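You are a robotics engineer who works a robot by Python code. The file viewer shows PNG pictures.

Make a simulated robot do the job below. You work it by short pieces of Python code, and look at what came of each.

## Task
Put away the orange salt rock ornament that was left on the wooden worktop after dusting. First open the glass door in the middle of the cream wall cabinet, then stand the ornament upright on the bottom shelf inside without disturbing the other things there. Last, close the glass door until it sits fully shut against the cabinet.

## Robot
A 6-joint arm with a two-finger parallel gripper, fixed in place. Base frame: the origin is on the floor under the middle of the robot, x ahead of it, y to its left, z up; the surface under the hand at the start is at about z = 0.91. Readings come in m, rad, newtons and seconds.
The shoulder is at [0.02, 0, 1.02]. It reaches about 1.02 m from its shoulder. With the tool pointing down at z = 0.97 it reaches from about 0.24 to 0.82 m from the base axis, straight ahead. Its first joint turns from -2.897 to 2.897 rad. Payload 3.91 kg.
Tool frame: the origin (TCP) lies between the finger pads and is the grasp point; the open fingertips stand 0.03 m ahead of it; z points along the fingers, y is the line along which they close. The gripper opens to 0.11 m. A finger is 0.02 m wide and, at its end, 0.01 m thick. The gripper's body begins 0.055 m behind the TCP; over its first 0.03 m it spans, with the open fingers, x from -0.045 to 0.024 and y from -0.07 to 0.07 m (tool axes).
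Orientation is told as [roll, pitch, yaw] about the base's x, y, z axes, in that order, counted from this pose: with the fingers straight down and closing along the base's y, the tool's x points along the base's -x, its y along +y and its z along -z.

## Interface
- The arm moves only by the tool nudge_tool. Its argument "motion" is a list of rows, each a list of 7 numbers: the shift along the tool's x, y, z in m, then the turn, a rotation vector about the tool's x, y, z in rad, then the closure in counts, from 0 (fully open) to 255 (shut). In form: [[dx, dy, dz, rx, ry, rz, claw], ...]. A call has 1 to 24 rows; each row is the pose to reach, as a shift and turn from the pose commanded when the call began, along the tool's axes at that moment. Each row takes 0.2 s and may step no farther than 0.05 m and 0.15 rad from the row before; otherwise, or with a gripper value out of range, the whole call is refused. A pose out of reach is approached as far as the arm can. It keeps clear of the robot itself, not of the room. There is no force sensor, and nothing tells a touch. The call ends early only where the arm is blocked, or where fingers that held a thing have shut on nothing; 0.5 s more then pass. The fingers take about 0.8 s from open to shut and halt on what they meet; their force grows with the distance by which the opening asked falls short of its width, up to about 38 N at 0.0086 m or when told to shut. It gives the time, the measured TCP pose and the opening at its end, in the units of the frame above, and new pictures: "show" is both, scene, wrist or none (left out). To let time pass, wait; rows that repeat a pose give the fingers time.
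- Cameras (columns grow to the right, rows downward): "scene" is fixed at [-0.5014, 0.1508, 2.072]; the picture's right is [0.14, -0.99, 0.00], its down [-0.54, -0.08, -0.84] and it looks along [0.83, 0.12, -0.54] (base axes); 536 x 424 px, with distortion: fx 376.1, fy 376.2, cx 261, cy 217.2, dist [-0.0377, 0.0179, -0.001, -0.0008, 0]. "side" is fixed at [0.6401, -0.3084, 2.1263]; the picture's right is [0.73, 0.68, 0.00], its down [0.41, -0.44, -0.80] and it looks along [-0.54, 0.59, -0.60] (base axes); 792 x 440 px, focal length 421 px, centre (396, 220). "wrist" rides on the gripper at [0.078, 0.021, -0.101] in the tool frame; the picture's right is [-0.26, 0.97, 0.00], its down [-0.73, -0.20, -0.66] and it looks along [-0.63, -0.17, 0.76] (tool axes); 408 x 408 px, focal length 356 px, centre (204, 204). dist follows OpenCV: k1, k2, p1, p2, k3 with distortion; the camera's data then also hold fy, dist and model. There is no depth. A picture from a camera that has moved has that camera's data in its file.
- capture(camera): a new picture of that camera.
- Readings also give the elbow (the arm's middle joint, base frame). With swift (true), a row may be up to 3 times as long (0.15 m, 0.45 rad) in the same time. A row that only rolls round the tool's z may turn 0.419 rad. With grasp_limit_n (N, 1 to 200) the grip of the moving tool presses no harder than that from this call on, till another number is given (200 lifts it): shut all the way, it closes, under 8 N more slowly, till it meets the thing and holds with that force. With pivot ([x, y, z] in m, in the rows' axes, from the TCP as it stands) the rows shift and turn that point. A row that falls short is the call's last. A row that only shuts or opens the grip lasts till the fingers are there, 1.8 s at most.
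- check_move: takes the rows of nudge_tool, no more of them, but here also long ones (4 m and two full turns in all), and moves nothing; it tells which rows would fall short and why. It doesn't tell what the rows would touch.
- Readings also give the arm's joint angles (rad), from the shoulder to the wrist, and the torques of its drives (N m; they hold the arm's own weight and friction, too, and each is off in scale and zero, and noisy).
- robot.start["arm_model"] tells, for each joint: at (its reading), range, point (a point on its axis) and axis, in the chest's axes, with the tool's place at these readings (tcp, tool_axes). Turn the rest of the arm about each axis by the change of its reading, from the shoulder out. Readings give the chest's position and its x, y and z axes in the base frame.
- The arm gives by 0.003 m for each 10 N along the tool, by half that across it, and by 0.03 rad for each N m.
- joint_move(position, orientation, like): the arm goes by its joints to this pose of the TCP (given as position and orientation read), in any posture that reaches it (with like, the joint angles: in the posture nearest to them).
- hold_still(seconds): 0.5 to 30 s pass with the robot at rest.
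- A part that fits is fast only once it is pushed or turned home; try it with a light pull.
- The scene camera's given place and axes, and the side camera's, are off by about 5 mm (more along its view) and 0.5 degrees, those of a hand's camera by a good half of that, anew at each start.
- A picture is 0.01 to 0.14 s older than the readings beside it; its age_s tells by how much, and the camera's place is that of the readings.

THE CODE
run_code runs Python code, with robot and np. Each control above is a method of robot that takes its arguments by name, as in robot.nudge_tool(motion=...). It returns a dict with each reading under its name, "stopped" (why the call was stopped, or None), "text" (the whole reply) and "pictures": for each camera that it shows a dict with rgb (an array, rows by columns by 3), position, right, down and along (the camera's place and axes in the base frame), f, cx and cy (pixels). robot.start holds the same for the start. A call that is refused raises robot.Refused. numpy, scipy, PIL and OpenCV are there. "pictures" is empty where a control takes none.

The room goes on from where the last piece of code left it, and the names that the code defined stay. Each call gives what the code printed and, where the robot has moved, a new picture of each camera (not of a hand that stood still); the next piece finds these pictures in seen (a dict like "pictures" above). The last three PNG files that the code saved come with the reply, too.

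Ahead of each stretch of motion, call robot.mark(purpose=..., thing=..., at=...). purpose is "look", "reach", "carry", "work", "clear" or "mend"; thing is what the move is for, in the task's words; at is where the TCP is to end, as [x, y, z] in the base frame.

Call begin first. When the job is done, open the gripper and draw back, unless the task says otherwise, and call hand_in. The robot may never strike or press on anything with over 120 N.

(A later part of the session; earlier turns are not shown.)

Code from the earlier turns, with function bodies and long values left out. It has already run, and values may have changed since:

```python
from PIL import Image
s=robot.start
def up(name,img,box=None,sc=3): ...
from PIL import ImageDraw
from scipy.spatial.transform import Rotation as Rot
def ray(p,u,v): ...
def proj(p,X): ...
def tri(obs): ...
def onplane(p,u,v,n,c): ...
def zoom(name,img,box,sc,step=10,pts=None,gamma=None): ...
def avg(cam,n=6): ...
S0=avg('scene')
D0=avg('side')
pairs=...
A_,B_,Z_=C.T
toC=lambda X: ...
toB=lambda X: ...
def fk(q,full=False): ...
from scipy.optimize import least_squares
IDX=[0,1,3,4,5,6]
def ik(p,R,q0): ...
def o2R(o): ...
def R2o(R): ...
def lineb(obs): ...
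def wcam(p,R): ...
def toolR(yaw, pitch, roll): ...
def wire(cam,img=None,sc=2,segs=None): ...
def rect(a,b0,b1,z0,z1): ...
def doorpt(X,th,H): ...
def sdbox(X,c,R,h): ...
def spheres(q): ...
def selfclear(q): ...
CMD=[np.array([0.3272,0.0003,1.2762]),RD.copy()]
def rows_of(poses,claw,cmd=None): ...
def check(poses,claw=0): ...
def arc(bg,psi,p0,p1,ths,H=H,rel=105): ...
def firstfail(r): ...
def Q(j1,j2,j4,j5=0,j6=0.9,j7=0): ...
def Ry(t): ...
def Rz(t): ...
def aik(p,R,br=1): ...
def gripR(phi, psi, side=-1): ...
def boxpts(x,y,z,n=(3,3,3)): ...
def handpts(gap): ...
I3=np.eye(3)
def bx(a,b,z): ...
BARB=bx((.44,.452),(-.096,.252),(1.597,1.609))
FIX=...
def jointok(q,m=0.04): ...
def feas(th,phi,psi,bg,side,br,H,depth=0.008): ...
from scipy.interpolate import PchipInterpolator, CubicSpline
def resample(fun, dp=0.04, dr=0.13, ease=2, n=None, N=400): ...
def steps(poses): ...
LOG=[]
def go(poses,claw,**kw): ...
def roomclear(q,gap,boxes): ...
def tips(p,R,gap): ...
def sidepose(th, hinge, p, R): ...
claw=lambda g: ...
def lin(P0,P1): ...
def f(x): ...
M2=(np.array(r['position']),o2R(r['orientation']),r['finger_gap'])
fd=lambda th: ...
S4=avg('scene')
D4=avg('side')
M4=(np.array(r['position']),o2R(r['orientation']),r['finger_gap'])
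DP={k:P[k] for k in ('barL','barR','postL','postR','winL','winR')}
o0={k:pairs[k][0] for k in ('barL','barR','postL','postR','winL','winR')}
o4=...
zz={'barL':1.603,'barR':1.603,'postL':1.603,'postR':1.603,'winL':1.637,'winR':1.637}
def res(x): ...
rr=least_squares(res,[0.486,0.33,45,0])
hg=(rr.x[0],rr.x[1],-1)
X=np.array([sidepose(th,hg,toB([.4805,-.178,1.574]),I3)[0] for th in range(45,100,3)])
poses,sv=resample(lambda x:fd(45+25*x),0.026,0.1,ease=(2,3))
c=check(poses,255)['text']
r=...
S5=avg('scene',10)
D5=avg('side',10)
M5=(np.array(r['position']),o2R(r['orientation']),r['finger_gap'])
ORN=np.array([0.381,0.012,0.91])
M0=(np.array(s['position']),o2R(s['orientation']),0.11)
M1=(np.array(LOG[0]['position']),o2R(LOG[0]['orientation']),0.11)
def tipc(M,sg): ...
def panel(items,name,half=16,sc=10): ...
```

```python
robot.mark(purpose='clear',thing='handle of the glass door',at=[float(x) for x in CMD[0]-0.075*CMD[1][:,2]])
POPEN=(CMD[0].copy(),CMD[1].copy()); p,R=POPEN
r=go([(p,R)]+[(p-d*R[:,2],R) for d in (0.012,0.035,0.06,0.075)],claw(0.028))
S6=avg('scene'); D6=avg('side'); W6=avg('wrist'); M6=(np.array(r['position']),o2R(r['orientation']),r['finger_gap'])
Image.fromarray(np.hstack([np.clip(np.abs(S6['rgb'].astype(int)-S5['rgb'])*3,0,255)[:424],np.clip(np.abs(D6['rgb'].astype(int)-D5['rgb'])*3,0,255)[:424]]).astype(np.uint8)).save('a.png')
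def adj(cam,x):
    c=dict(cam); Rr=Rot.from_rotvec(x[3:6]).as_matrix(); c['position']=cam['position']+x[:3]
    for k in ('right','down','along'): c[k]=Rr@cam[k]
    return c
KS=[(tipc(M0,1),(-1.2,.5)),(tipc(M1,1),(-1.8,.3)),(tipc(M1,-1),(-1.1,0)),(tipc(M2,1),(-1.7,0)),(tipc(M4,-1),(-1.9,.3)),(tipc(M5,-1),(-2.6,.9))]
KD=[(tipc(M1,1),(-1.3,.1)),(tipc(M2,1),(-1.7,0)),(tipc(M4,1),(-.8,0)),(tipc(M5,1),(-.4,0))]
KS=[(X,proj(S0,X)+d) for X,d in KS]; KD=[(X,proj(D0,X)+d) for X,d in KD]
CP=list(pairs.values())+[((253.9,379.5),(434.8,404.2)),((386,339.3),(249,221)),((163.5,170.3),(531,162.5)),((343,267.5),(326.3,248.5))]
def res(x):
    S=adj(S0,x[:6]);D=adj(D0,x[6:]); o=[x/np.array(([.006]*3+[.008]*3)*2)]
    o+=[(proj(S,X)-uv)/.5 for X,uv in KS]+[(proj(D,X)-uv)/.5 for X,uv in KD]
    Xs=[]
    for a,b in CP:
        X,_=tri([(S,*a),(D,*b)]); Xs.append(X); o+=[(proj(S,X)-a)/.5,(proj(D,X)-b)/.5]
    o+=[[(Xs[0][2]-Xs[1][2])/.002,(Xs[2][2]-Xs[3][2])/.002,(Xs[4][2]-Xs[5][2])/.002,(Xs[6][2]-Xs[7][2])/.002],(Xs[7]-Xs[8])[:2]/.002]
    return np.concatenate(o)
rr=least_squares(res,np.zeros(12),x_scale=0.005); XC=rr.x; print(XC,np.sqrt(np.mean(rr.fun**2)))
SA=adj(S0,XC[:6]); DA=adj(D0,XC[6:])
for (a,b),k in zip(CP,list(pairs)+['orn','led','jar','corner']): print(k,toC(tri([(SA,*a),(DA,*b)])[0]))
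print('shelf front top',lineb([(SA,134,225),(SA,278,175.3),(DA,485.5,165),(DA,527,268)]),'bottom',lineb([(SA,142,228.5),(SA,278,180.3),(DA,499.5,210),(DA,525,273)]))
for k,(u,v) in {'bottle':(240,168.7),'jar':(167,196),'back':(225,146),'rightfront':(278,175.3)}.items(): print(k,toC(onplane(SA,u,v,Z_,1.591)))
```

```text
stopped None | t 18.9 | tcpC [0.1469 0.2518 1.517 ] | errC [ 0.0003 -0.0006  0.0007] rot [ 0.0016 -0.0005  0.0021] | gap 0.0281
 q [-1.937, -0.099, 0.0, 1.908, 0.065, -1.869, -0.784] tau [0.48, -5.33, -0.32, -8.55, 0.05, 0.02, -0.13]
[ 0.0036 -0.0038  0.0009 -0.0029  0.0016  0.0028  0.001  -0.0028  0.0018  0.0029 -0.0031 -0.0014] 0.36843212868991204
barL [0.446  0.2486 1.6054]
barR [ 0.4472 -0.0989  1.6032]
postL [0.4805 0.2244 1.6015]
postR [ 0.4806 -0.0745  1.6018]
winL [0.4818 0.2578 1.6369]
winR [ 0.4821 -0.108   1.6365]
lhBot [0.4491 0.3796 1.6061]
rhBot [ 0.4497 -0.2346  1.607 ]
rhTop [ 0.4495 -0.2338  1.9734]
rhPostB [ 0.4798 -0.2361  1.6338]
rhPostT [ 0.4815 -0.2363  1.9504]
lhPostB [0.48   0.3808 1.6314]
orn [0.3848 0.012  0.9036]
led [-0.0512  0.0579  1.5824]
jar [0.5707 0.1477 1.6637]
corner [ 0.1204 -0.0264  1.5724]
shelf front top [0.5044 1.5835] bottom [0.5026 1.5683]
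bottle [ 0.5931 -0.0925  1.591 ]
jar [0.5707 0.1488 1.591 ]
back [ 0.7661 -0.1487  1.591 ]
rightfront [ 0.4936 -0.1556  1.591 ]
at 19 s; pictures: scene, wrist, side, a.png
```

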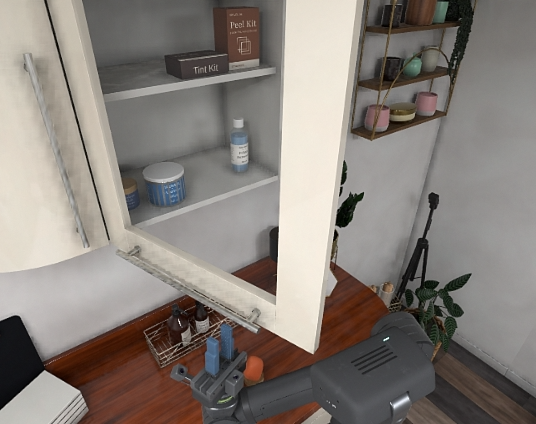

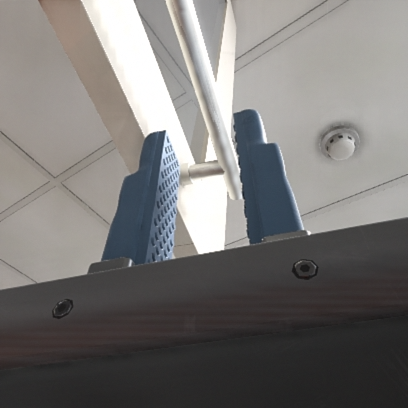

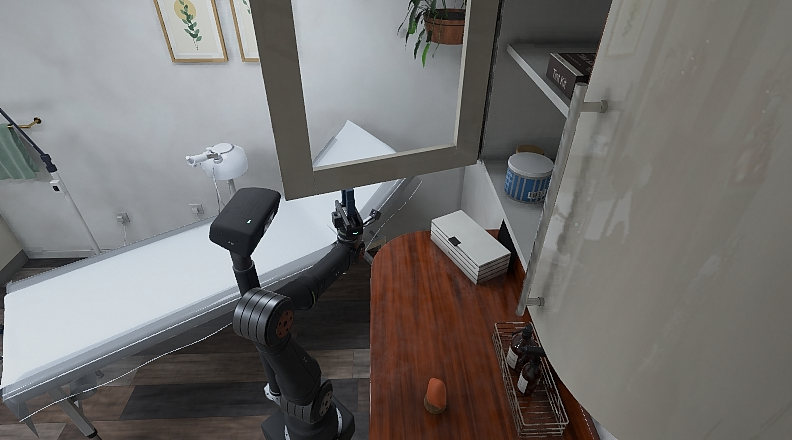

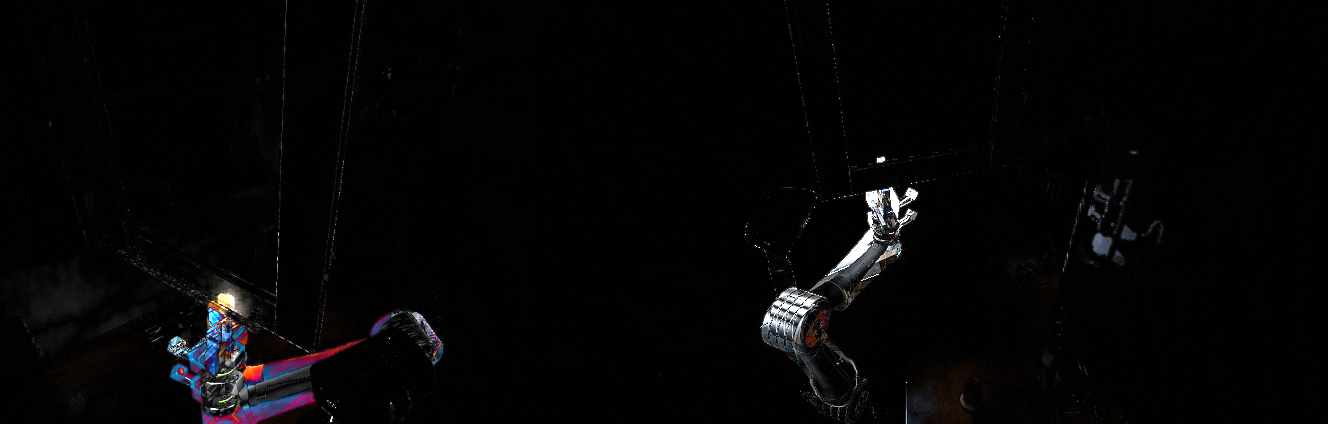

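```python
ORN=np.array([0.382,0.012,0.908])
Rv=toolR(-35,-14,180); pv=toB(ORN+[0,0,0.062])-0.10*Rv[:,2]+0.065*Z_
qa=aik(*CMD,-1); qb=aik(pv,Rv,-1); print(qa,qb)
def doorboxes(th):
    Rr=Rz(-np.radians(th)); h=np.array([0.488,0.327,0]); return [(h+Rr@(c-h),Rr,hh) for c,_,hh in (bx((.4805,.4995),(-.18,.33),(1.57,2.3)),BARB)]
ORNB=bx((.343,.421),(-.027,.051),(.9,1.03))
def joint_path(qs,t=None):
    qs=np.array(qs); sp=PchipInterpolator(np.linspace(0,1,len(qs)) if t is None else t,qs) if len(qs)>2 else (lambda x:qs[0]+(qs[1]-qs[0])*x)
    return lambda x:fk(sp(x))
for nm,f in (('joint',joint_path([qa,qb])),('lin',lin(CMD,(pv,Rv)))):
    poses,sv=resample(f,0.045,0.147,ease=2); print(nm,steps(poses))
    for p,R in poses:
        q=aik(p,R,-1); print(toC(p),np.round(q[IDX],2),np.round(roomclear(q,.11,FIX+doorboxes(70)+[ORNB]),3))
    if len(poses)<=24: print(check(poses)['text'])
print(proj(wcam(pv,Rv),toB([ORN,ORN+[0,0,0.12],ORN+[-.03,.02,0]])))
```

```text
[-1.9367 -0.0999  0.      1.907   0.0634 -1.8694 -0.7855] [-1.7866  0.0896  0.      2.3821  1.756  -1.4053  2.4614]
joint (24, np.float64(0.02770302217087171), 0.1465815608211203)
[0.1532 0.2531 1.5125] [-1.93 -0.1   1.91  0.09 -1.86 -0.74] [0.033 0.148]
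[0.1664 0.2542 1.5043] [-1.93 -0.09  1.93  0.14 -1.85 -0.64] [0.042 0.155]
[0.186  0.2549 1.4906] [-1.92 -0.08  1.95  0.22 -1.83 -0.49] [0.059 0.166]
[0.2051 0.2547 1.4753] [-1.92 -0.07  1.97  0.3  -1.81 -0.34] [0.079 0.177]
[0.2237 0.2533 1.4585] [-1.91 -0.06  1.99  0.37 -1.78 -0.19] [0.082 0.183]
[0.2415 0.2508 1.4403] [-1.9  -0.06  2.02  0.45 -1.76 -0.04] [0.087 0.183]
[0.2583 0.2471 1.4206] [-1.9  -0.05  2.04  0.53 -1.74  0.11] [0.094 0.183]
[0.274  0.2422 1.3998] [-1.89 -0.04  2.06  0.61 -1.72  0.26] [0.107 0.183]
[0.2883 0.236  1.3779] [-1.88 -0.03  2.08  0.69 -1.7   0.42] [0.126 0.182]
[0.3012 0.2287 1.355 ] [-1.87 -0.02  2.1   0.77 -1.68  0.57] [0.147 0.181]
[0.3124 0.2203 1.3314] [-1.87 -0.01  2.13  0.85 -1.65  0.72] [0.169 0.179]
[0.3218 0.2108 1.3073] [-1.86 -0.    2.15  0.93 -1.63  0.87] [0.195 0.176]
[0.3294 0.2003 1.2828] [-1.85  0.01  2.17  1.   -1.61  1.02] [0.205 0.173]
[0.3351 0.1889 1.2582] [-1.85  0.01  2.19  1.08 -1.59  1.17] [0.189 0.171]
[0.3389 0.1768 1.2337] [-1.84  0.02  2.21  1.16 -1.57  1.32] [0.175 0.168]
[0.3406 0.164  1.2094] [-1.83  0.03  2.24  1.24 -1.55  1.47] [0.164 0.165]
[0.3404 0.1506 1.1855] [-1.83  0.04  2.26  1.31 -1.53  1.61] [0.151 0.162]
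[0.3384 0.1369 1.1622] [-1.82  0.05  2.28  1.39 -1.51  1.76] [0.136 0.16 ]
[0.3345 0.123  1.1397] [-1.81  0.06  2.3   1.46 -1.48  1.9 ] [0.121 0.157]
[0.3288 0.1089 1.1181] [-1.81  0.06  2.32  1.54 -1.46  2.04] [0.096 0.153]
[0.3215 0.0949 1.0974] [-1.8   0.07  2.34  1.61 -1.44  2.18] [0.07  0.145]
[0.3127 0.0811 1.0777] [-1.79  0.08  2.36  1.68 -1.42  2.32] [0.052 0.139]
[0.3061 0.072  1.0653] [-1.79  0.09  2.38  1.73 -1.41  2.42] [0.05  0.136]
[0.3026 0.0675 1.0592] [-1.79  0.09  2.38  1.76 -1.4   2.46] [0.048 0.134]
every row is in reach
lin (20, np.float64(0.028728741345495745), 0.138985268256766)
[0.1495 0.249  1.5079] [-1.93 -0.08  1.91  0.08 -1.93 -0.75] [0.039 0.153]
[0.1553 0.2421 1.4909] [-1.92 -0.04  1.92  0.11 -2.04 -0.67] [0.061 0.168]
[0.1639 0.2318 1.4655] [-1.92  0.02  1.92  0.18 -2.2  -0.53] [0.084 0.163]
[0.1726 0.2216 1.4401] [-1.91  0.07  1.92  0.28 -2.33 -0.37] [0.091 0.152]
[0.1812 0.2113 1.4147] [-1.91  0.11  1.91  0.42 -2.45 -0.18] [0.104 0.141]
[0.1899 0.2011 1.3893] [-1.91  0.15  1.91  0.6  -2.53  0.06] [0.122 0.132]
[0.1986 0.1908 1.364 ] [-1.92  0.18  1.91  0.83 -2.59  0.33] [0.146 0.126]
[0.2072 0.1805 1.3386] [-1.92  0.2   1.91  1.08 -2.6   0.64] [0.171 0.122]
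[0.2159 0.1703 1.3132] [-1.92  0.22  1.92  1.31 -2.58  0.93] [0.199 0.119]
[0.2246 0.16   1.2878] [-1.93  0.22  1.93  1.51 -2.52  1.19] [0.227 0.118]
[0.2332 0.1498 1.2624] [-1.93  0.22  1.96  1.66 -2.44  1.4 ] [0.209 0.118]
[0.2419 0.1395 1.237 ] [-1.93  0.22  1.99  1.77 -2.34  1.58] [0.191 0.119]
[0.2505 0.1292 1.2116] [-1.93  0.2   2.02  1.85 -2.23  1.72] [0.165 0.121]
[0.2592 0.119  1.1862] [-1.93  0.19  2.07  1.89 -2.11  1.85] [0.141 0.125]
[0.2679 0.1087 1.1608] [-1.92  0.16  2.12  1.91 -1.98  1.97] [0.118 0.129]
[0.2765 0.0984 1.1354] [-1.9   0.14  2.18  1.91 -1.85  2.09] [0.097 0.134]
[0.2852 0.0882 1.11  ] [-1.88  0.12  2.24  1.89 -1.7   2.2 ] [0.077 0.14 ]
[0.2939 0.0779 1.0846] [-1.84  0.1   2.31  1.84 -1.56  2.32] [0.06  0.145]
[0.2996 0.0711 1.0677] [-1.81  0.09  2.36  1.79 -1.46  2.41] [0.051 0.141]
[0.3025 0.0677 1.0592] [-1.79  0.09  2.38  1.76 -1.41  2.46] [0.048 0.135]
would fall short: row 2, 3, 4, 5, 6, 7, 8, 9, 10, 11, 12, 13, 14, 15, 16, 17, 18, 19, 20 (row 2: joint 5 at its end (1 is at the shoulder); short by 0.005 m and 0.017 rad; another posture of the arm reaches the last pose)
[[244.5572 204.6446]
 [211.8266  93.5417]
 [251.2632 240.9788]]
at 19 s; pictures: scene, wrist, side
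```

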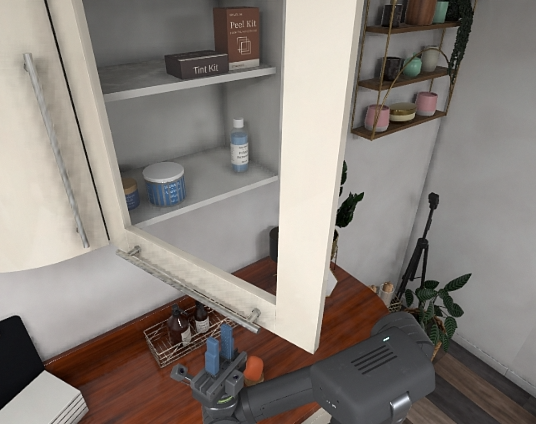

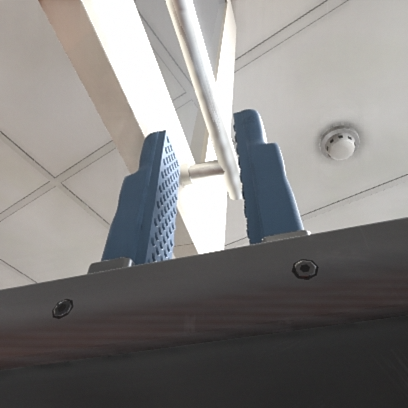

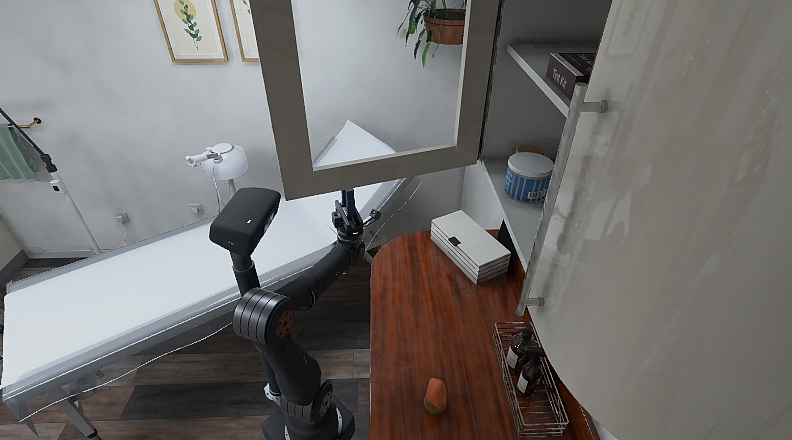

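```python
poses,sv=resample(joint_path([qa,qb]),0.045,0.147,ease=2); poses[-1]=(pv,Rv)
cl=[claw(g) for g in np.interp(sv,[0.1,0.6],[0.028,0.11])]
robot.mark(purpose='reach',thing='orange salt rock ornament',at=[float(x) for x in toB(ORN+[0,0,0.062])])
r=go(poses,cl)
S7=avg('scene'); D7=avg('side'); W7=avg('wrist'); M7=(np.array(r['position']),o2R(r['orientation']),r['finger_gap'])
ang=np.linspace(0,2*np.pi,24,endpoint=False)
def circ(c,r_,z): return toB(np.c_[c[0]+r_*np.cos(ang),c[1]+r_*np.sin(ang),np.full(len(ang),z)])
zoom('a.png',W7['rgb'],(130,50,330,270),5,10,pts=proj(W7,np.vstack([circ(ORN,.037,.908),circ(ORN,.037,.928)])))
```

```text
stopped None | t 24.2 | tcpC [0.3027 0.0668 1.0596] | errC [ 0.0002 -0.0008  0.0004] rot [ 0.0024 -0.0036 -0.0034] | gap 0.1099
 q [-1.787, 0.089, 0.0, 2.381, 1.758, -1.407, 2.464] tau [0.41, -6.69, -0.35, -4.44, -0.43, -0.65, -0.2]
at 24 s; pictures: scene, wrist, side, a.png
```

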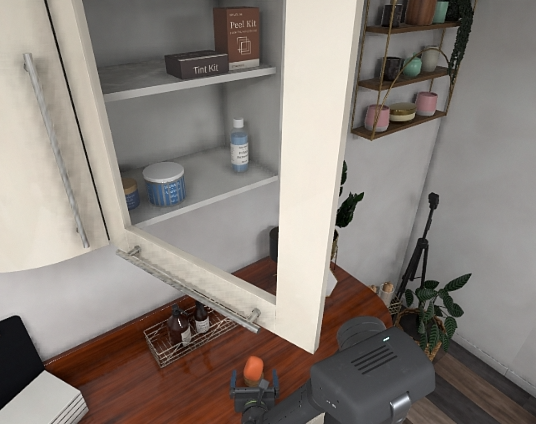

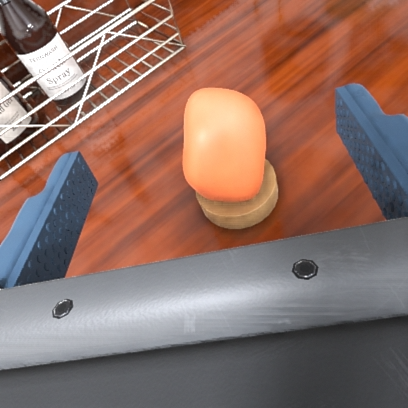

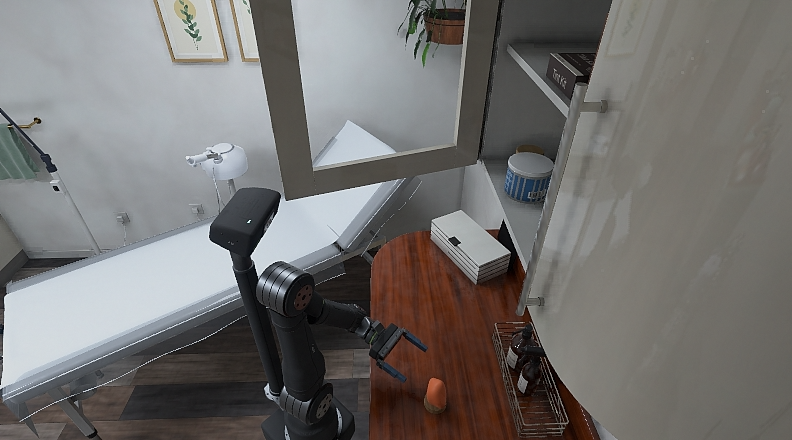

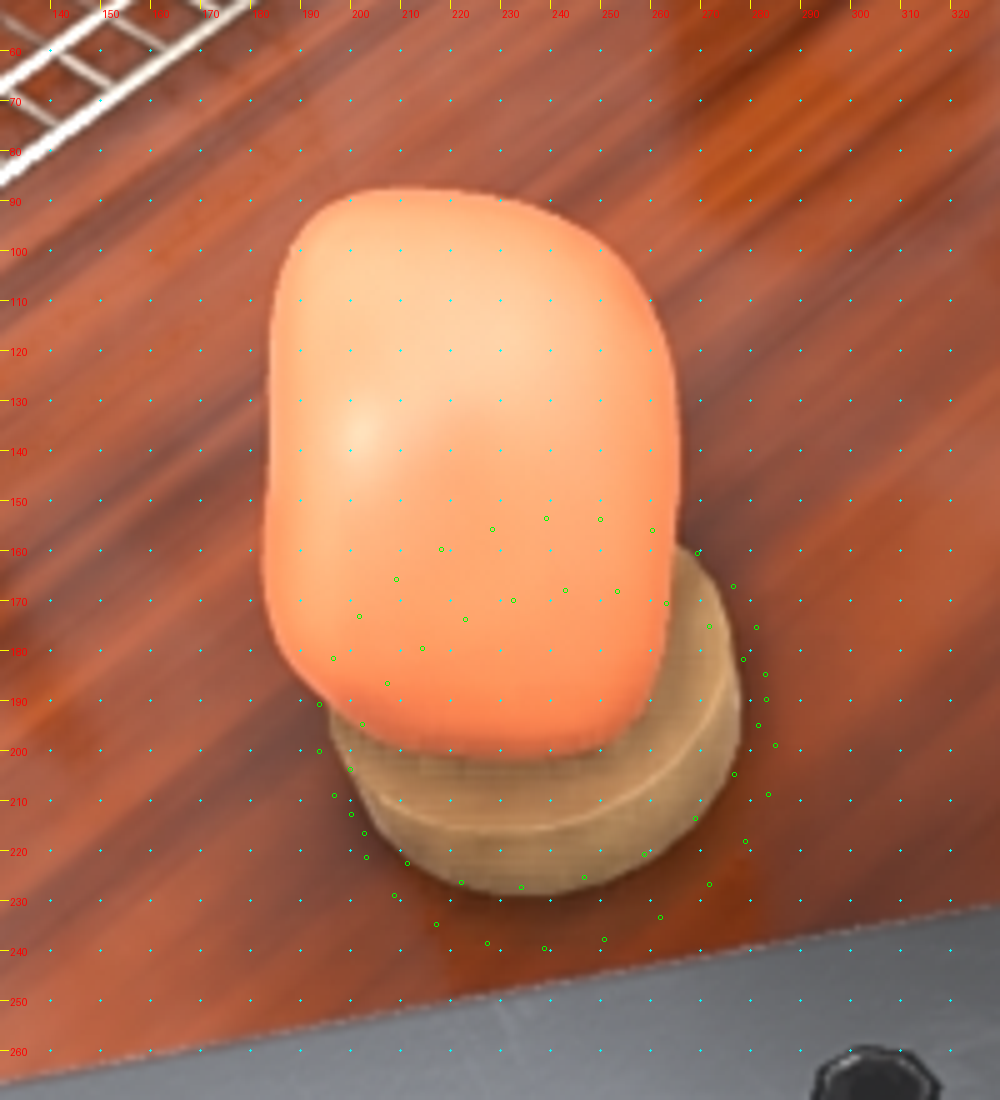

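```python
def wadj(W): 
    c=dict(W); c['cy']=W['cy']-2.0; return c
WA=wadj(W7)
bot={'w':(WA,[(204,213),(210,220.5),(220,226.5),(235,229.3),(250,226.7),(262,220),(272,209),(277.5,197)]),'s':(SA,[(245,383),(248,386.3),(253.5,388.2),(259,386.5),(262.7,382.5)]),'d':(DA,[(425,407),(429,411.7),(435.5,414),(441.5,412.5),(445,408.5)])}
top={'w':(WA,[(198.5,198),(205,208),(215,213.8),(230,216),(245,214.3),(258,207.7),(268,198),(274.3,184),(274.5,171),(270,162.5),(265.5,158.5)]),'s':(SA,[(246,381),(249,383.7),(254,384.8),(259,383),(262.5,379),(263.5,374)]),'d':(DA,[(425,396),(424.3,401),(427,407),(432,410.3),(437,411),(441,409.7)])}
def res(x):
    o=[]
    for D_,z in ((bot,x[3]),(top,x[4])):
        for k,(cam,L) in D_.items():
            for u,v in L: o.append((np.linalg.norm(toC(onplane(cam,u,v,Z_,z))[:2]-x[:2])-x[2])/(0.001 if k=='w' else 0.003))
    return o
rr=least_squares(res,[.383,.012,.035,.905,.925]); print(rr.x,np.round(rr.fun,1)); OB=rr.x
silW=[(210,87.5),(225,88),(238,91),(250,98),(259,109),(264,122),(266,137),(265.3,155),(264,172),(262.3,184),(258.5,194),(251,200),(236,202),(220,201),(207,198.5),(197,191),(188,182.5),(183.5,173),(182.5,162),(183.7,145),(183.7,125),(185,109),(189,97.5),(198,89.8)]
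silS=[(252.5,355.8),(257,356.8),(261,359),(263,362.5),(263.3,366),(262.5,371),(261,376),(258.5,380.3),(255,380.8),(250,379.7),(246,377.7),(244,374),(243.7,370.5),(245.5,365),(247.7,360),(249.5,357)]
silD=[(433,377.7),(438,378.8),(442,381),(444.7,385),(446,391),(446.3,398),(445.5,404),(443.5,407.8),(440.5,408.3),(435,406),(430,403.5),(427.5,399.5),(426.8,394),(427.7,387),(428.8,382),(430.3,379)]
sils=[(WA,np.array(silW),1.0),(SA,np.array(silS),0.5),(DA,np.array(silD),0.5)]
uu,vv=np.meshgrid(np.linspace(0,2*np.pi,72,endpoint=False),np.linspace(-np.pi/2,np.pi/2,41))
U=np.c_[(np.cos(vv)*np.cos(uu)).ravel(),(np.cos(vv)*np.sin(uu)).ravel(),np.sin(vv).ravel()]
def shape(x):
    n=x[9]; V=U/(np.sum(np.abs(U)**n,1)**(1/n))[:,None]; z=V[:,2]
    X=np.c_[V[:,0]*x[3]*(1+x[7]*z+x[14]*V[:,1])+x[10]*z,V[:,1]*x[4]*(1+x[8]*z+x[15]*V[:,0])+x[11]*z,z*x[5]+(z+1)/2*(x[12]*V[:,0]+x[13]*V[:,1])]
    return X@Rz(x[6]).T+x[:3]
dirs=np.c_[np.cos(ang),np.sin(ang)]
def res(x):
    X=toB(shape(x)); o=[((proj(c,X)@dirs.T).max(0)-(S@dirs.T).max(0))/w for c,S,w in sils]
    return np.concatenate(o+[[(x[7]+.15)/.15,(x[8]+.15)/.15,(x[9]-3.5)/1,x[10]/.005,x[11]/.005,x[12]/.01,x[13]/.01,x[14]/.1,x[15]/.1]])
FITS=[]
for y0 in (-60,-35,-10,15):
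    rr=least_squares(res,[OB[0],OB[1],.97,.028,.028,.05,np.radians(y0),-.15,-.15,3.5,0,0,0,0,0,0],x_scale=[.01]*6+[.3,.1,.1,1]+[.01]*4+[.1,.1]); FITS.append((rr.cost,rr.x)); print(round(rr.cost,1),rr.x,np.degrees(rr.x[6]))
xb=min(FITS,key=lambda t:t[0])[1]; X=shape(xb)
im=Image.new('RGB',(700,700),'white'); d=ImageDraw.Draw(im)
for z,col in ((.94,'black'),(.955,'blue'),(.97,'red'),(.985,'green'),(1.0,'orange')):
    Y=X[np.abs(X[:,2]-z)<0.003]
    for y in Y: u=350-(y[1]-OB[1])*8000; v=350-(y[0]-OB[0])*8000; d.ellipse([u-2,v-2,u+2,v+2],fill=col)
    print(z,[(yaw,round(float(np.ptp(Y[:,:2]@[-np.sin(np.radians(yaw)),np.cos(np.radians(yaw))])),3)) for yaw in range(-90,1,10)],Y[:,:2].mean(0))
im.save('a.png')
```

```text
[0.3862 0.0109 0.0334 0.909  0.9291] [ 0.3  0.1  0.   0.  -0.1 -0.6 -0.9 -0.   0.8  1.   1.3  0.6 -0.   0.6  0.3  0.1 -0.3 -0.7 -1.  -0.3 -0.3 -0.6  0.1 -0.2 -0.5 -0.6  0.2  0.4  0.2
  0.8  1.3  1.4  0.6 -0.2 -0.4  0.6  0.9  1.1  0.9  0.6 -0. ]
51.3 [ 0.3863  0.0105  0.97    0.0274  0.0294  0.0528 -0.7045 -0.1241 -0.1886  2.8181 -0.0039 -0.0087 -0.0083  0.0124 -0.2357  0.0361] -40.36617027892345
51.5 [ 0.3864  0.0104  0.9696  0.0273  0.0293  0.053  -0.7244 -0.1158 -0.1791  2.8355 -0.004  -0.0089 -0.0079  0.0123 -0.2216  0.012 ] -41.503943110671514
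53.3 [ 0.384   0.0085  0.9715  0.0281  0.0263  0.0486 -0.2174 -0.059  -0.1668  3.3723 -0.0031 -0.0085 -0.0164  0.0202 -0.1336  0.3179] -12.454363870914623
51.3 [ 0.3863  0.0105  0.97    0.0294  0.0274  0.0528  0.866  -0.1877 -0.1238  2.8197 -0.0088  0.0039  0.0125  0.0084 -0.0348 -0.2364] 49.61649521207098
0.94 [(-90, 0.063), (-80, 0.064), (-70, 0.064), (-60, 0.064), (-50, 0.062), (-40, 0.061), (-30, 0.063), (-20, 0.065), (-10, 0.065), (0, 0.065)] [0.391  0.0106]
0.955 [(-90, 0.065), (-80, 0.066), (-70, 0.066), (-60, 0.065), (-50, 0.064), (-40, 0.063), (-30, 0.064), (-20, 0.066), (-10, 0.066), (0, 0.066)] [0.3889 0.0106]
0.97 [(-90, 0.064), (-80, 0.065), (-70, 0.064), (-60, 0.063), (-50, 0.062), (-40, 0.061), (-30, 0.063), (-20, 0.064), (-10, 0.065), (0, 0.064)] [0.3864 0.0119]
0.985 [(-90, 0.06), (-80, 0.061), (-70, 0.061), (-60, 0.06), (-50, 0.058), (-40, 0.058), (-30, 0.059), (-20, 0.06), (-10, 0.06), (0, 0.06)] [0.3833 0.0082]
1.0 [(-90, 0.054), (-80, 0.055), (-70, 0.055), (-60, 0.054), (-50, 0.052), (-40, 0.051), (-30, 0.052), (-20, 0.053), (-10, 0.053), (0, 0.052)] [0.3813 0.007 ]
at 24 s; pictures: a.png
```

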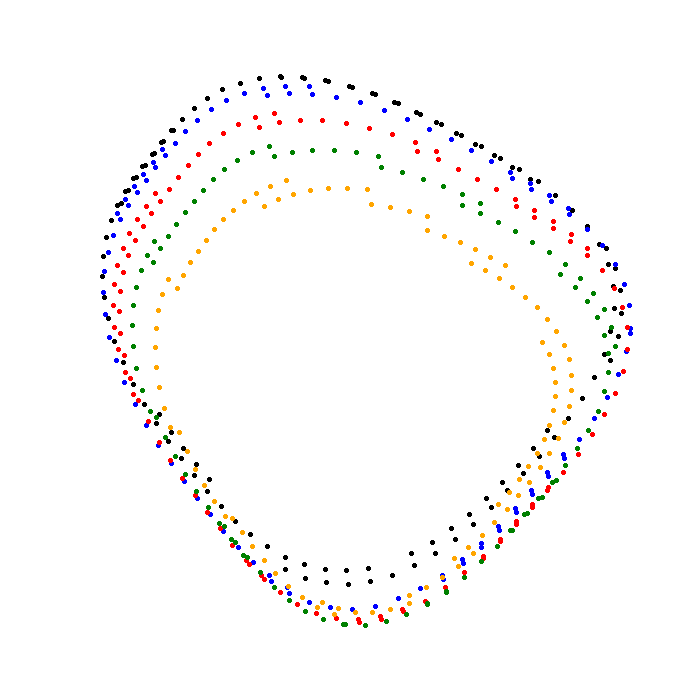

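```python
Rp=toolR(-40,-14,180); pp=toB([0.386,0.011,0.9645])-0.003*Rp[:,2]
f0=lin(CMD,(pp,Rp)); z0=CMD[0][2]
def f(x):
    p,R=f0(x); p=p.copy(); p[2]=pp[2]+(z0-pp[2])*(1-x)**1.35; return p,R
poses,sv=resample(f,0.028,0.1,ease=(1,3))
c=check(poses)['text']; print(steps(poses),c,aik(pp,Rp,-1),roomclear(aik(pp,Rp,-1),.11,FIX))
if c.startswith('every row'):
    robot.mark(purpose='reach',thing='orange salt rock ornament',at=[float(x) for x in pp])
    r=go(poses+[poses[-1]],[0]*len(poses)+[255],grasp_limit_n=30)
S8=avg('scene'); D8=avg('side'); W8=avg('wrist'); M8=(np.array(r['position']),o2R(r['orientation']),r['finger_gap'])
zoom('a.png',S8['rgb'],(215,330,295,410),10,5,pts=proj(SA,circ(OB,OB[2],OB[3])))
zoom('b.png',D8['rgb'],(385,345,465,425),10,5,gamma=0.7,pts=proj(DA,circ(OB,OB[2],OB[3])))
```

```text
(7, np.float64(0.027430345530245884), 0.01748598603210301) every row is in reach [-1.4047  0.491   0.      2.3362  1.4057 -1.2606  2.8218] (np.float64(0.024910170426735267), np.float64(0.03788712127201814))
stopped None | t 27.6 | tcpC [0.3839 0.012  0.9659] | errC [ 0.0001 -0.0009  0.0007] rot [ 0.0015 -0.0046  0.0008] | gap 0.0623
 q [-1.407, 0.492, 0.0, 2.337, 1.403, -1.264, 2.827] tau [0.23, -14.68, -0.33, -0.96, -0.17, -0.86, -0.22]
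at 28 s; pictures: scene, wrist, side, a.png, b.png
```

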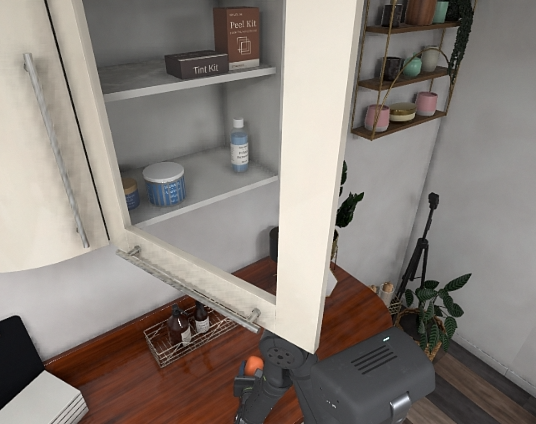

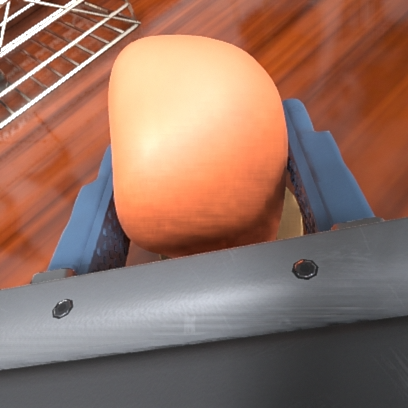

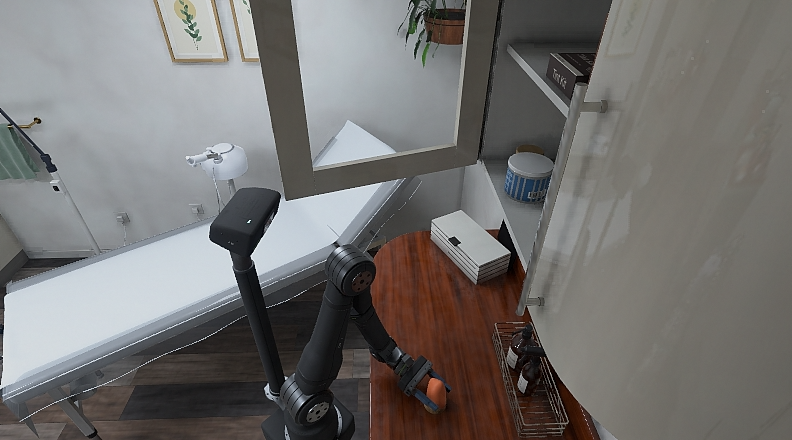

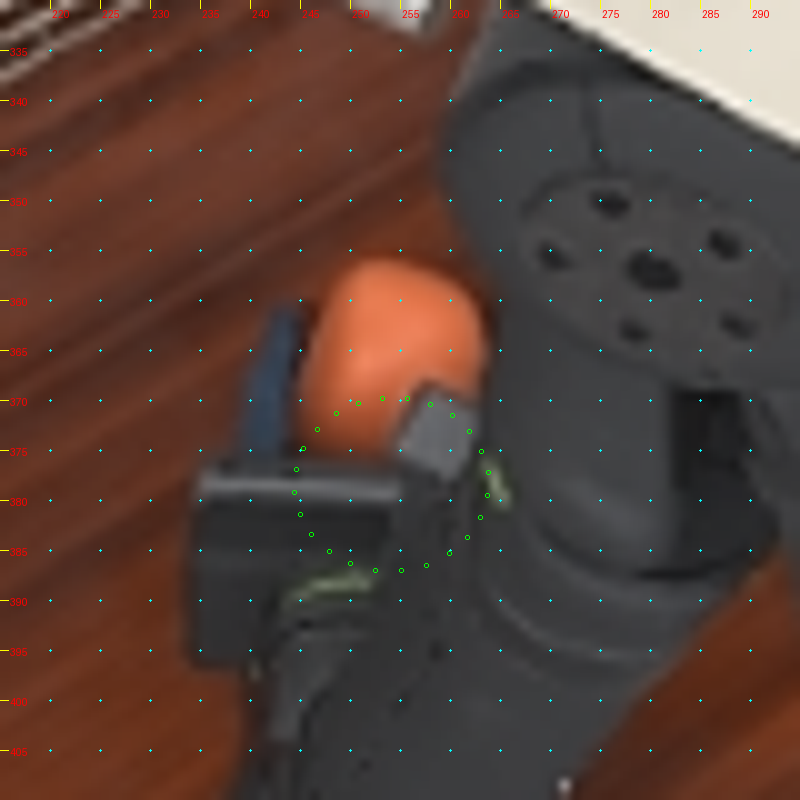

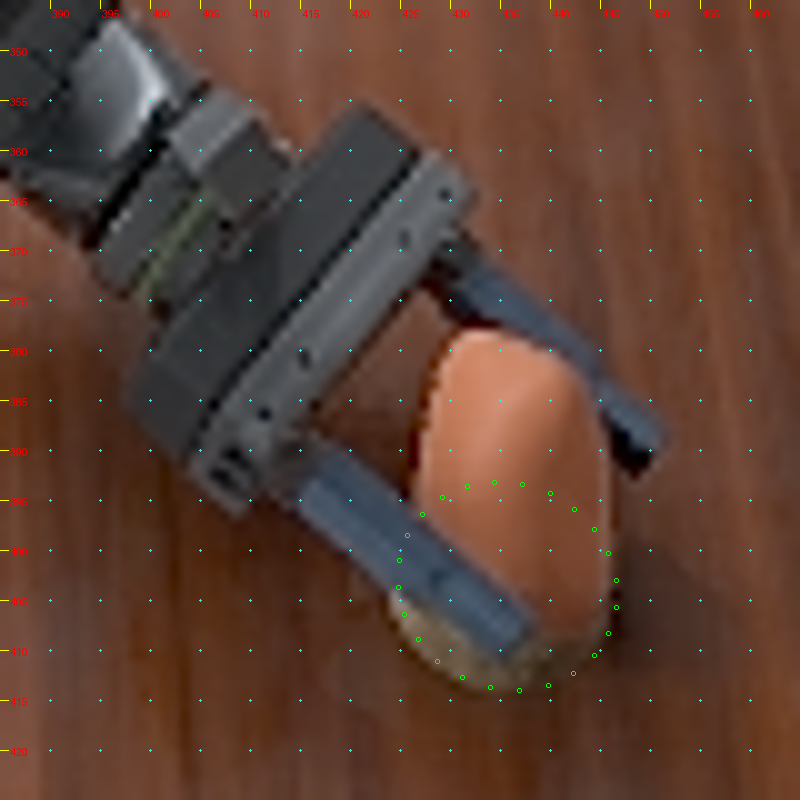

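```python
PICK=(CMD[0].copy(),CMD[1].copy())
def cart_path(kn,t=None):
    # knots: a,b,z,yaw,pitch,roll
    kn=np.array(kn,float)
    if t is None: t=np.r_[0,np.cumsum(np.linalg.norm(np.diff(kn[:,:3],axis=0),axis=1))]; t=t/t[-1]
    sp=PchipInterpolator(t,kn)
    def f(x): k=sp(x); return toB(k[:3]),toolR(*k[3:])
    return f
p0=toC(CMD[0])
kn=[[*p0,-40,-14,180],[0.385,0.012,1.06,-38,-14,180],[0.40,0.02,1.35,-27,-14,180],[0.41,0.03,1.58,-17,-14,180],[0.435,0.032,1.678,-14,-14,180]]
poses,sv=resample(cart_path(kn),0.046,0.1,ease=(4,3)); print(steps(poses))
JAR=np.array([0.571,0.148]); BOT=np.array([0.597,-0.095])
for p,R in poses:
    q=aik(p,R,-1); print(toC(p),np.round(q[IDX],2),np.round(roomclear(q,.062,FIX+doorboxes(70)),3),np.round(selfclear(q),3))
print(check(poses,255)['text'])
for a in (0.48,0.53,0.58,0.6):
  for yaw in (-11,-13):
    q=aik(toB([a,0.02,1.665]),toolR(yaw,-14,180),-1); print(a,yaw,np.round(q[IDX],2))
```

```text
(20, np.float64(0.04346586497888754), 0.03497101483093666)
[0.3838 0.0127 0.9739] [-1.4   0.46  2.34  1.41 -1.25  2.79] [0.034 0.047] [0.128 0.155]
[0.3839 0.0125 0.9913] [-1.4   0.39  2.34  1.43 -1.24  2.72] [0.051 0.064] [0.107 0.155]
[0.3843 0.0122 1.0174] [-1.4   0.3   2.33  1.45 -1.22  2.62] [0.077 0.09 ] [0.078 0.155]
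[0.3849 0.012  1.0521] [-1.39  0.18  2.32  1.48 -1.2   2.47] [0.112 0.125] [0.043 0.155]
[0.386  0.0122 1.0956] [-1.39  0.04  2.28  1.53 -1.17  2.29] [0.155 0.159] [0.018 0.153]
[0.3878 0.0129 1.139 ] [-1.38 -0.07  2.23  1.58 -1.14  2.12] [0.199 0.188] [0.031 0.151]
[0.3901 0.0141 1.1824] [-1.37 -0.16  2.17  1.64 -1.11  1.95] [0.242 0.201] [0.055 0.15 ]
[0.3928 0.0155 1.2258] [-1.36 -0.22  2.1   1.69 -1.09  1.79] [0.259 0.201] [0.069 0.15 ]
[0.3955 0.017  1.2691] [-1.35 -0.27  2.01  1.76 -1.07  1.63] [0.227 0.201] [0.073 0.149]
[0.3981 0.0187 1.3125] [-1.33 -0.3   1.92  1.82 -1.05  1.49] [0.2  0.18] [0.07  0.149]
[0.4003 0.0202 1.3559] [-1.32 -0.31  1.82  1.89 -1.04  1.35] [0.172 0.144] [0.061 0.148]
[0.4019 0.022  1.3993] [-1.31 -0.32  1.72  1.97 -1.04  1.21] [0.146 0.111] [0.049 0.147]
[0.4033 0.0241 1.4427] [-1.3  -0.31  1.6   2.05 -1.04  1.08] [0.13  0.084] [0.036 0.146]
[0.4047 0.0262 1.486 ] [-1.28 -0.29  1.48  2.13 -1.05  0.94] [0.1   0.068] [0.023 0.146]
[0.4066 0.0282 1.5294] [-1.27 -0.26  1.34  2.21 -1.07  0.82] [0.066 0.066] [0.013 0.145]
[0.4094 0.0298 1.5728] [-1.25 -0.22  1.19  2.29 -1.11  0.7 ] [0.048 0.071] [0.006 0.143]
[0.416  0.0309 1.6157] [-1.23 -0.15  1.02  2.37 -1.15  0.58] [0.047 0.076] [0.004 0.141]
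[0.4249 0.0315 1.647 ] [-1.2  -0.09  0.87  2.43 -1.2   0.5 ] [0.054 0.081] [0.004 0.14 ]
[0.4316 0.0319 1.6677] [-1.19 -0.03  0.76  2.47 -1.23  0.44] [0.067 0.085] [0.007 0.142]
[0.435 0.032 1.678] [-1.18 -0.01  0.7   2.49 -1.25  0.41] [0.075 0.086] [0.01  0.145]
every row is in reach
0.48 -11 [-1.05  0.04  0.7   2.66 -1.14  0.33]
0.48 -13 [-1.07  0.05  0.7   2.6  -1.16  0.37]
0.53 -11 [-1.01  0.16  0.58  2.7  -1.14  0.3 ]
0.53 -13 [-1.03  0.17  0.57  2.64 -1.15  0.34]
0.58 -11 [-0.98  0.3   0.41  2.73 -1.16  0.27]
0.58 -13 [-0.99  0.31  0.4   2.68 -1.17  0.3 ]
0.6 -11 [-0.97  0.36  0.32  2.75 -1.18  0.25]
0.6 -13 [-0.98  0.37  0.3   2.7  -1.2   0.28]
at 28 s; pictures: scene, wrist, side
```

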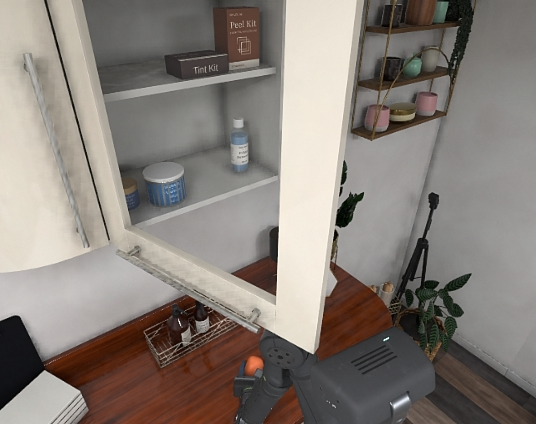

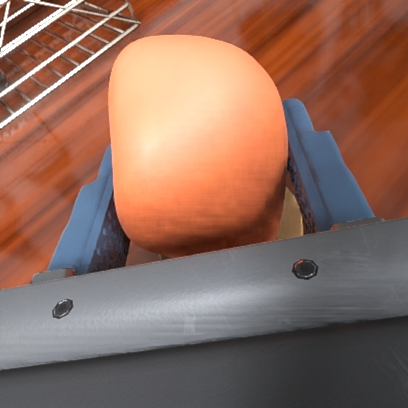

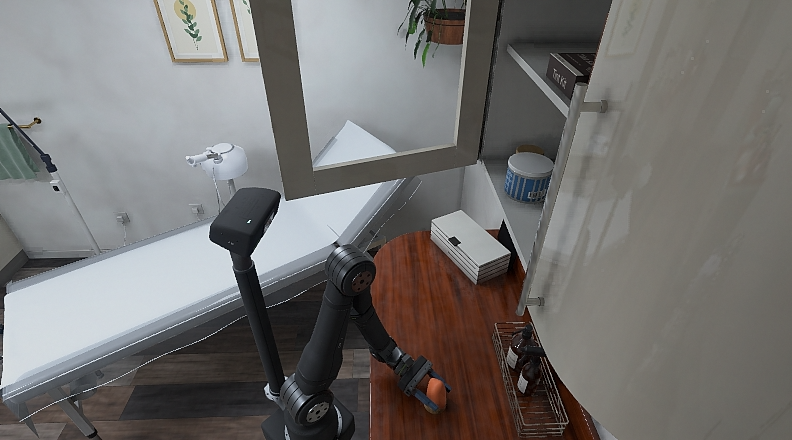

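```python
kn=[[*p0,-40,-14,180],[0.385,0.012,1.06,-38,-14,180],[0.40,0.018,1.35,-25,-14,180],[0.41,0.022,1.58,-14,-14,180],[0.44,0.022,1.678,-11,-14,180]]
poses,sv=resample(cart_path(kn),0.046,0.1,ease=(4,3))
c=check(poses,255)['text']; print(steps(poses),c,aik(*poses[-1],-1))
if c.startswith('every row'):
    robot.mark(purpose='carry',thing='orange salt rock ornament',at=[float(x) for x in toB([0.585,0.01,1.643])])
    r=go(poses,255)
S9=avg('scene'); D9=avg('side'); W9=avg('wrist'); M9=(np.array(r['position']),o2R(r['orientation']),r['finger_gap'])
def held(M,X): return M[0]+(X-M8[0])@M8[1]@M[1].T
CB=np.vstack([circ(OB,OB[2],OB[3]),circ(OB,OB[2],OB[4])])
zoom('a.png',S9['rgb'],(185,120,305,220),10,5,pts=proj(SA,held(M9,CB)))
zoom('b.png',D9['rgb'],(450,150,560,270),9,5,gamma=0.7,pts=proj(DA,held(M9,CB)))
E=toB([[0.503,b,1.586] for b in np.linspace(-.16,.2,19)])
zoom('c.png',W9['rgb'],(0,0,408,300),3,20,pts=proj(wadj(W9),np.vstack([E,circ(JAR,.05,1.586),circ(BOT,.026,1.586)])))
```

```text
(20, np.float64(0.04354084794215471), 0.039028625709562954) every row is in reach [-1.0963 -0.0164  0.      0.711   2.617  -1.2044  0.3367]
stopped None | t 32.0 | tcpC [0.44   0.0216 1.6786] | errC [ 0.     -0.0004  0.0006] rot [-0.0029  0.003  -0.0074] | gap 0.0601
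 q [-1.098, -0.012, 0.0, 0.705, 2.611, -1.21, 0.337] tau [-0.2, -9.78, -0.29, -9.17, -0.52, 1.82, -0.15]
at 32 s; pictures: scene, wrist, side, a.png, b.png, c.png
```

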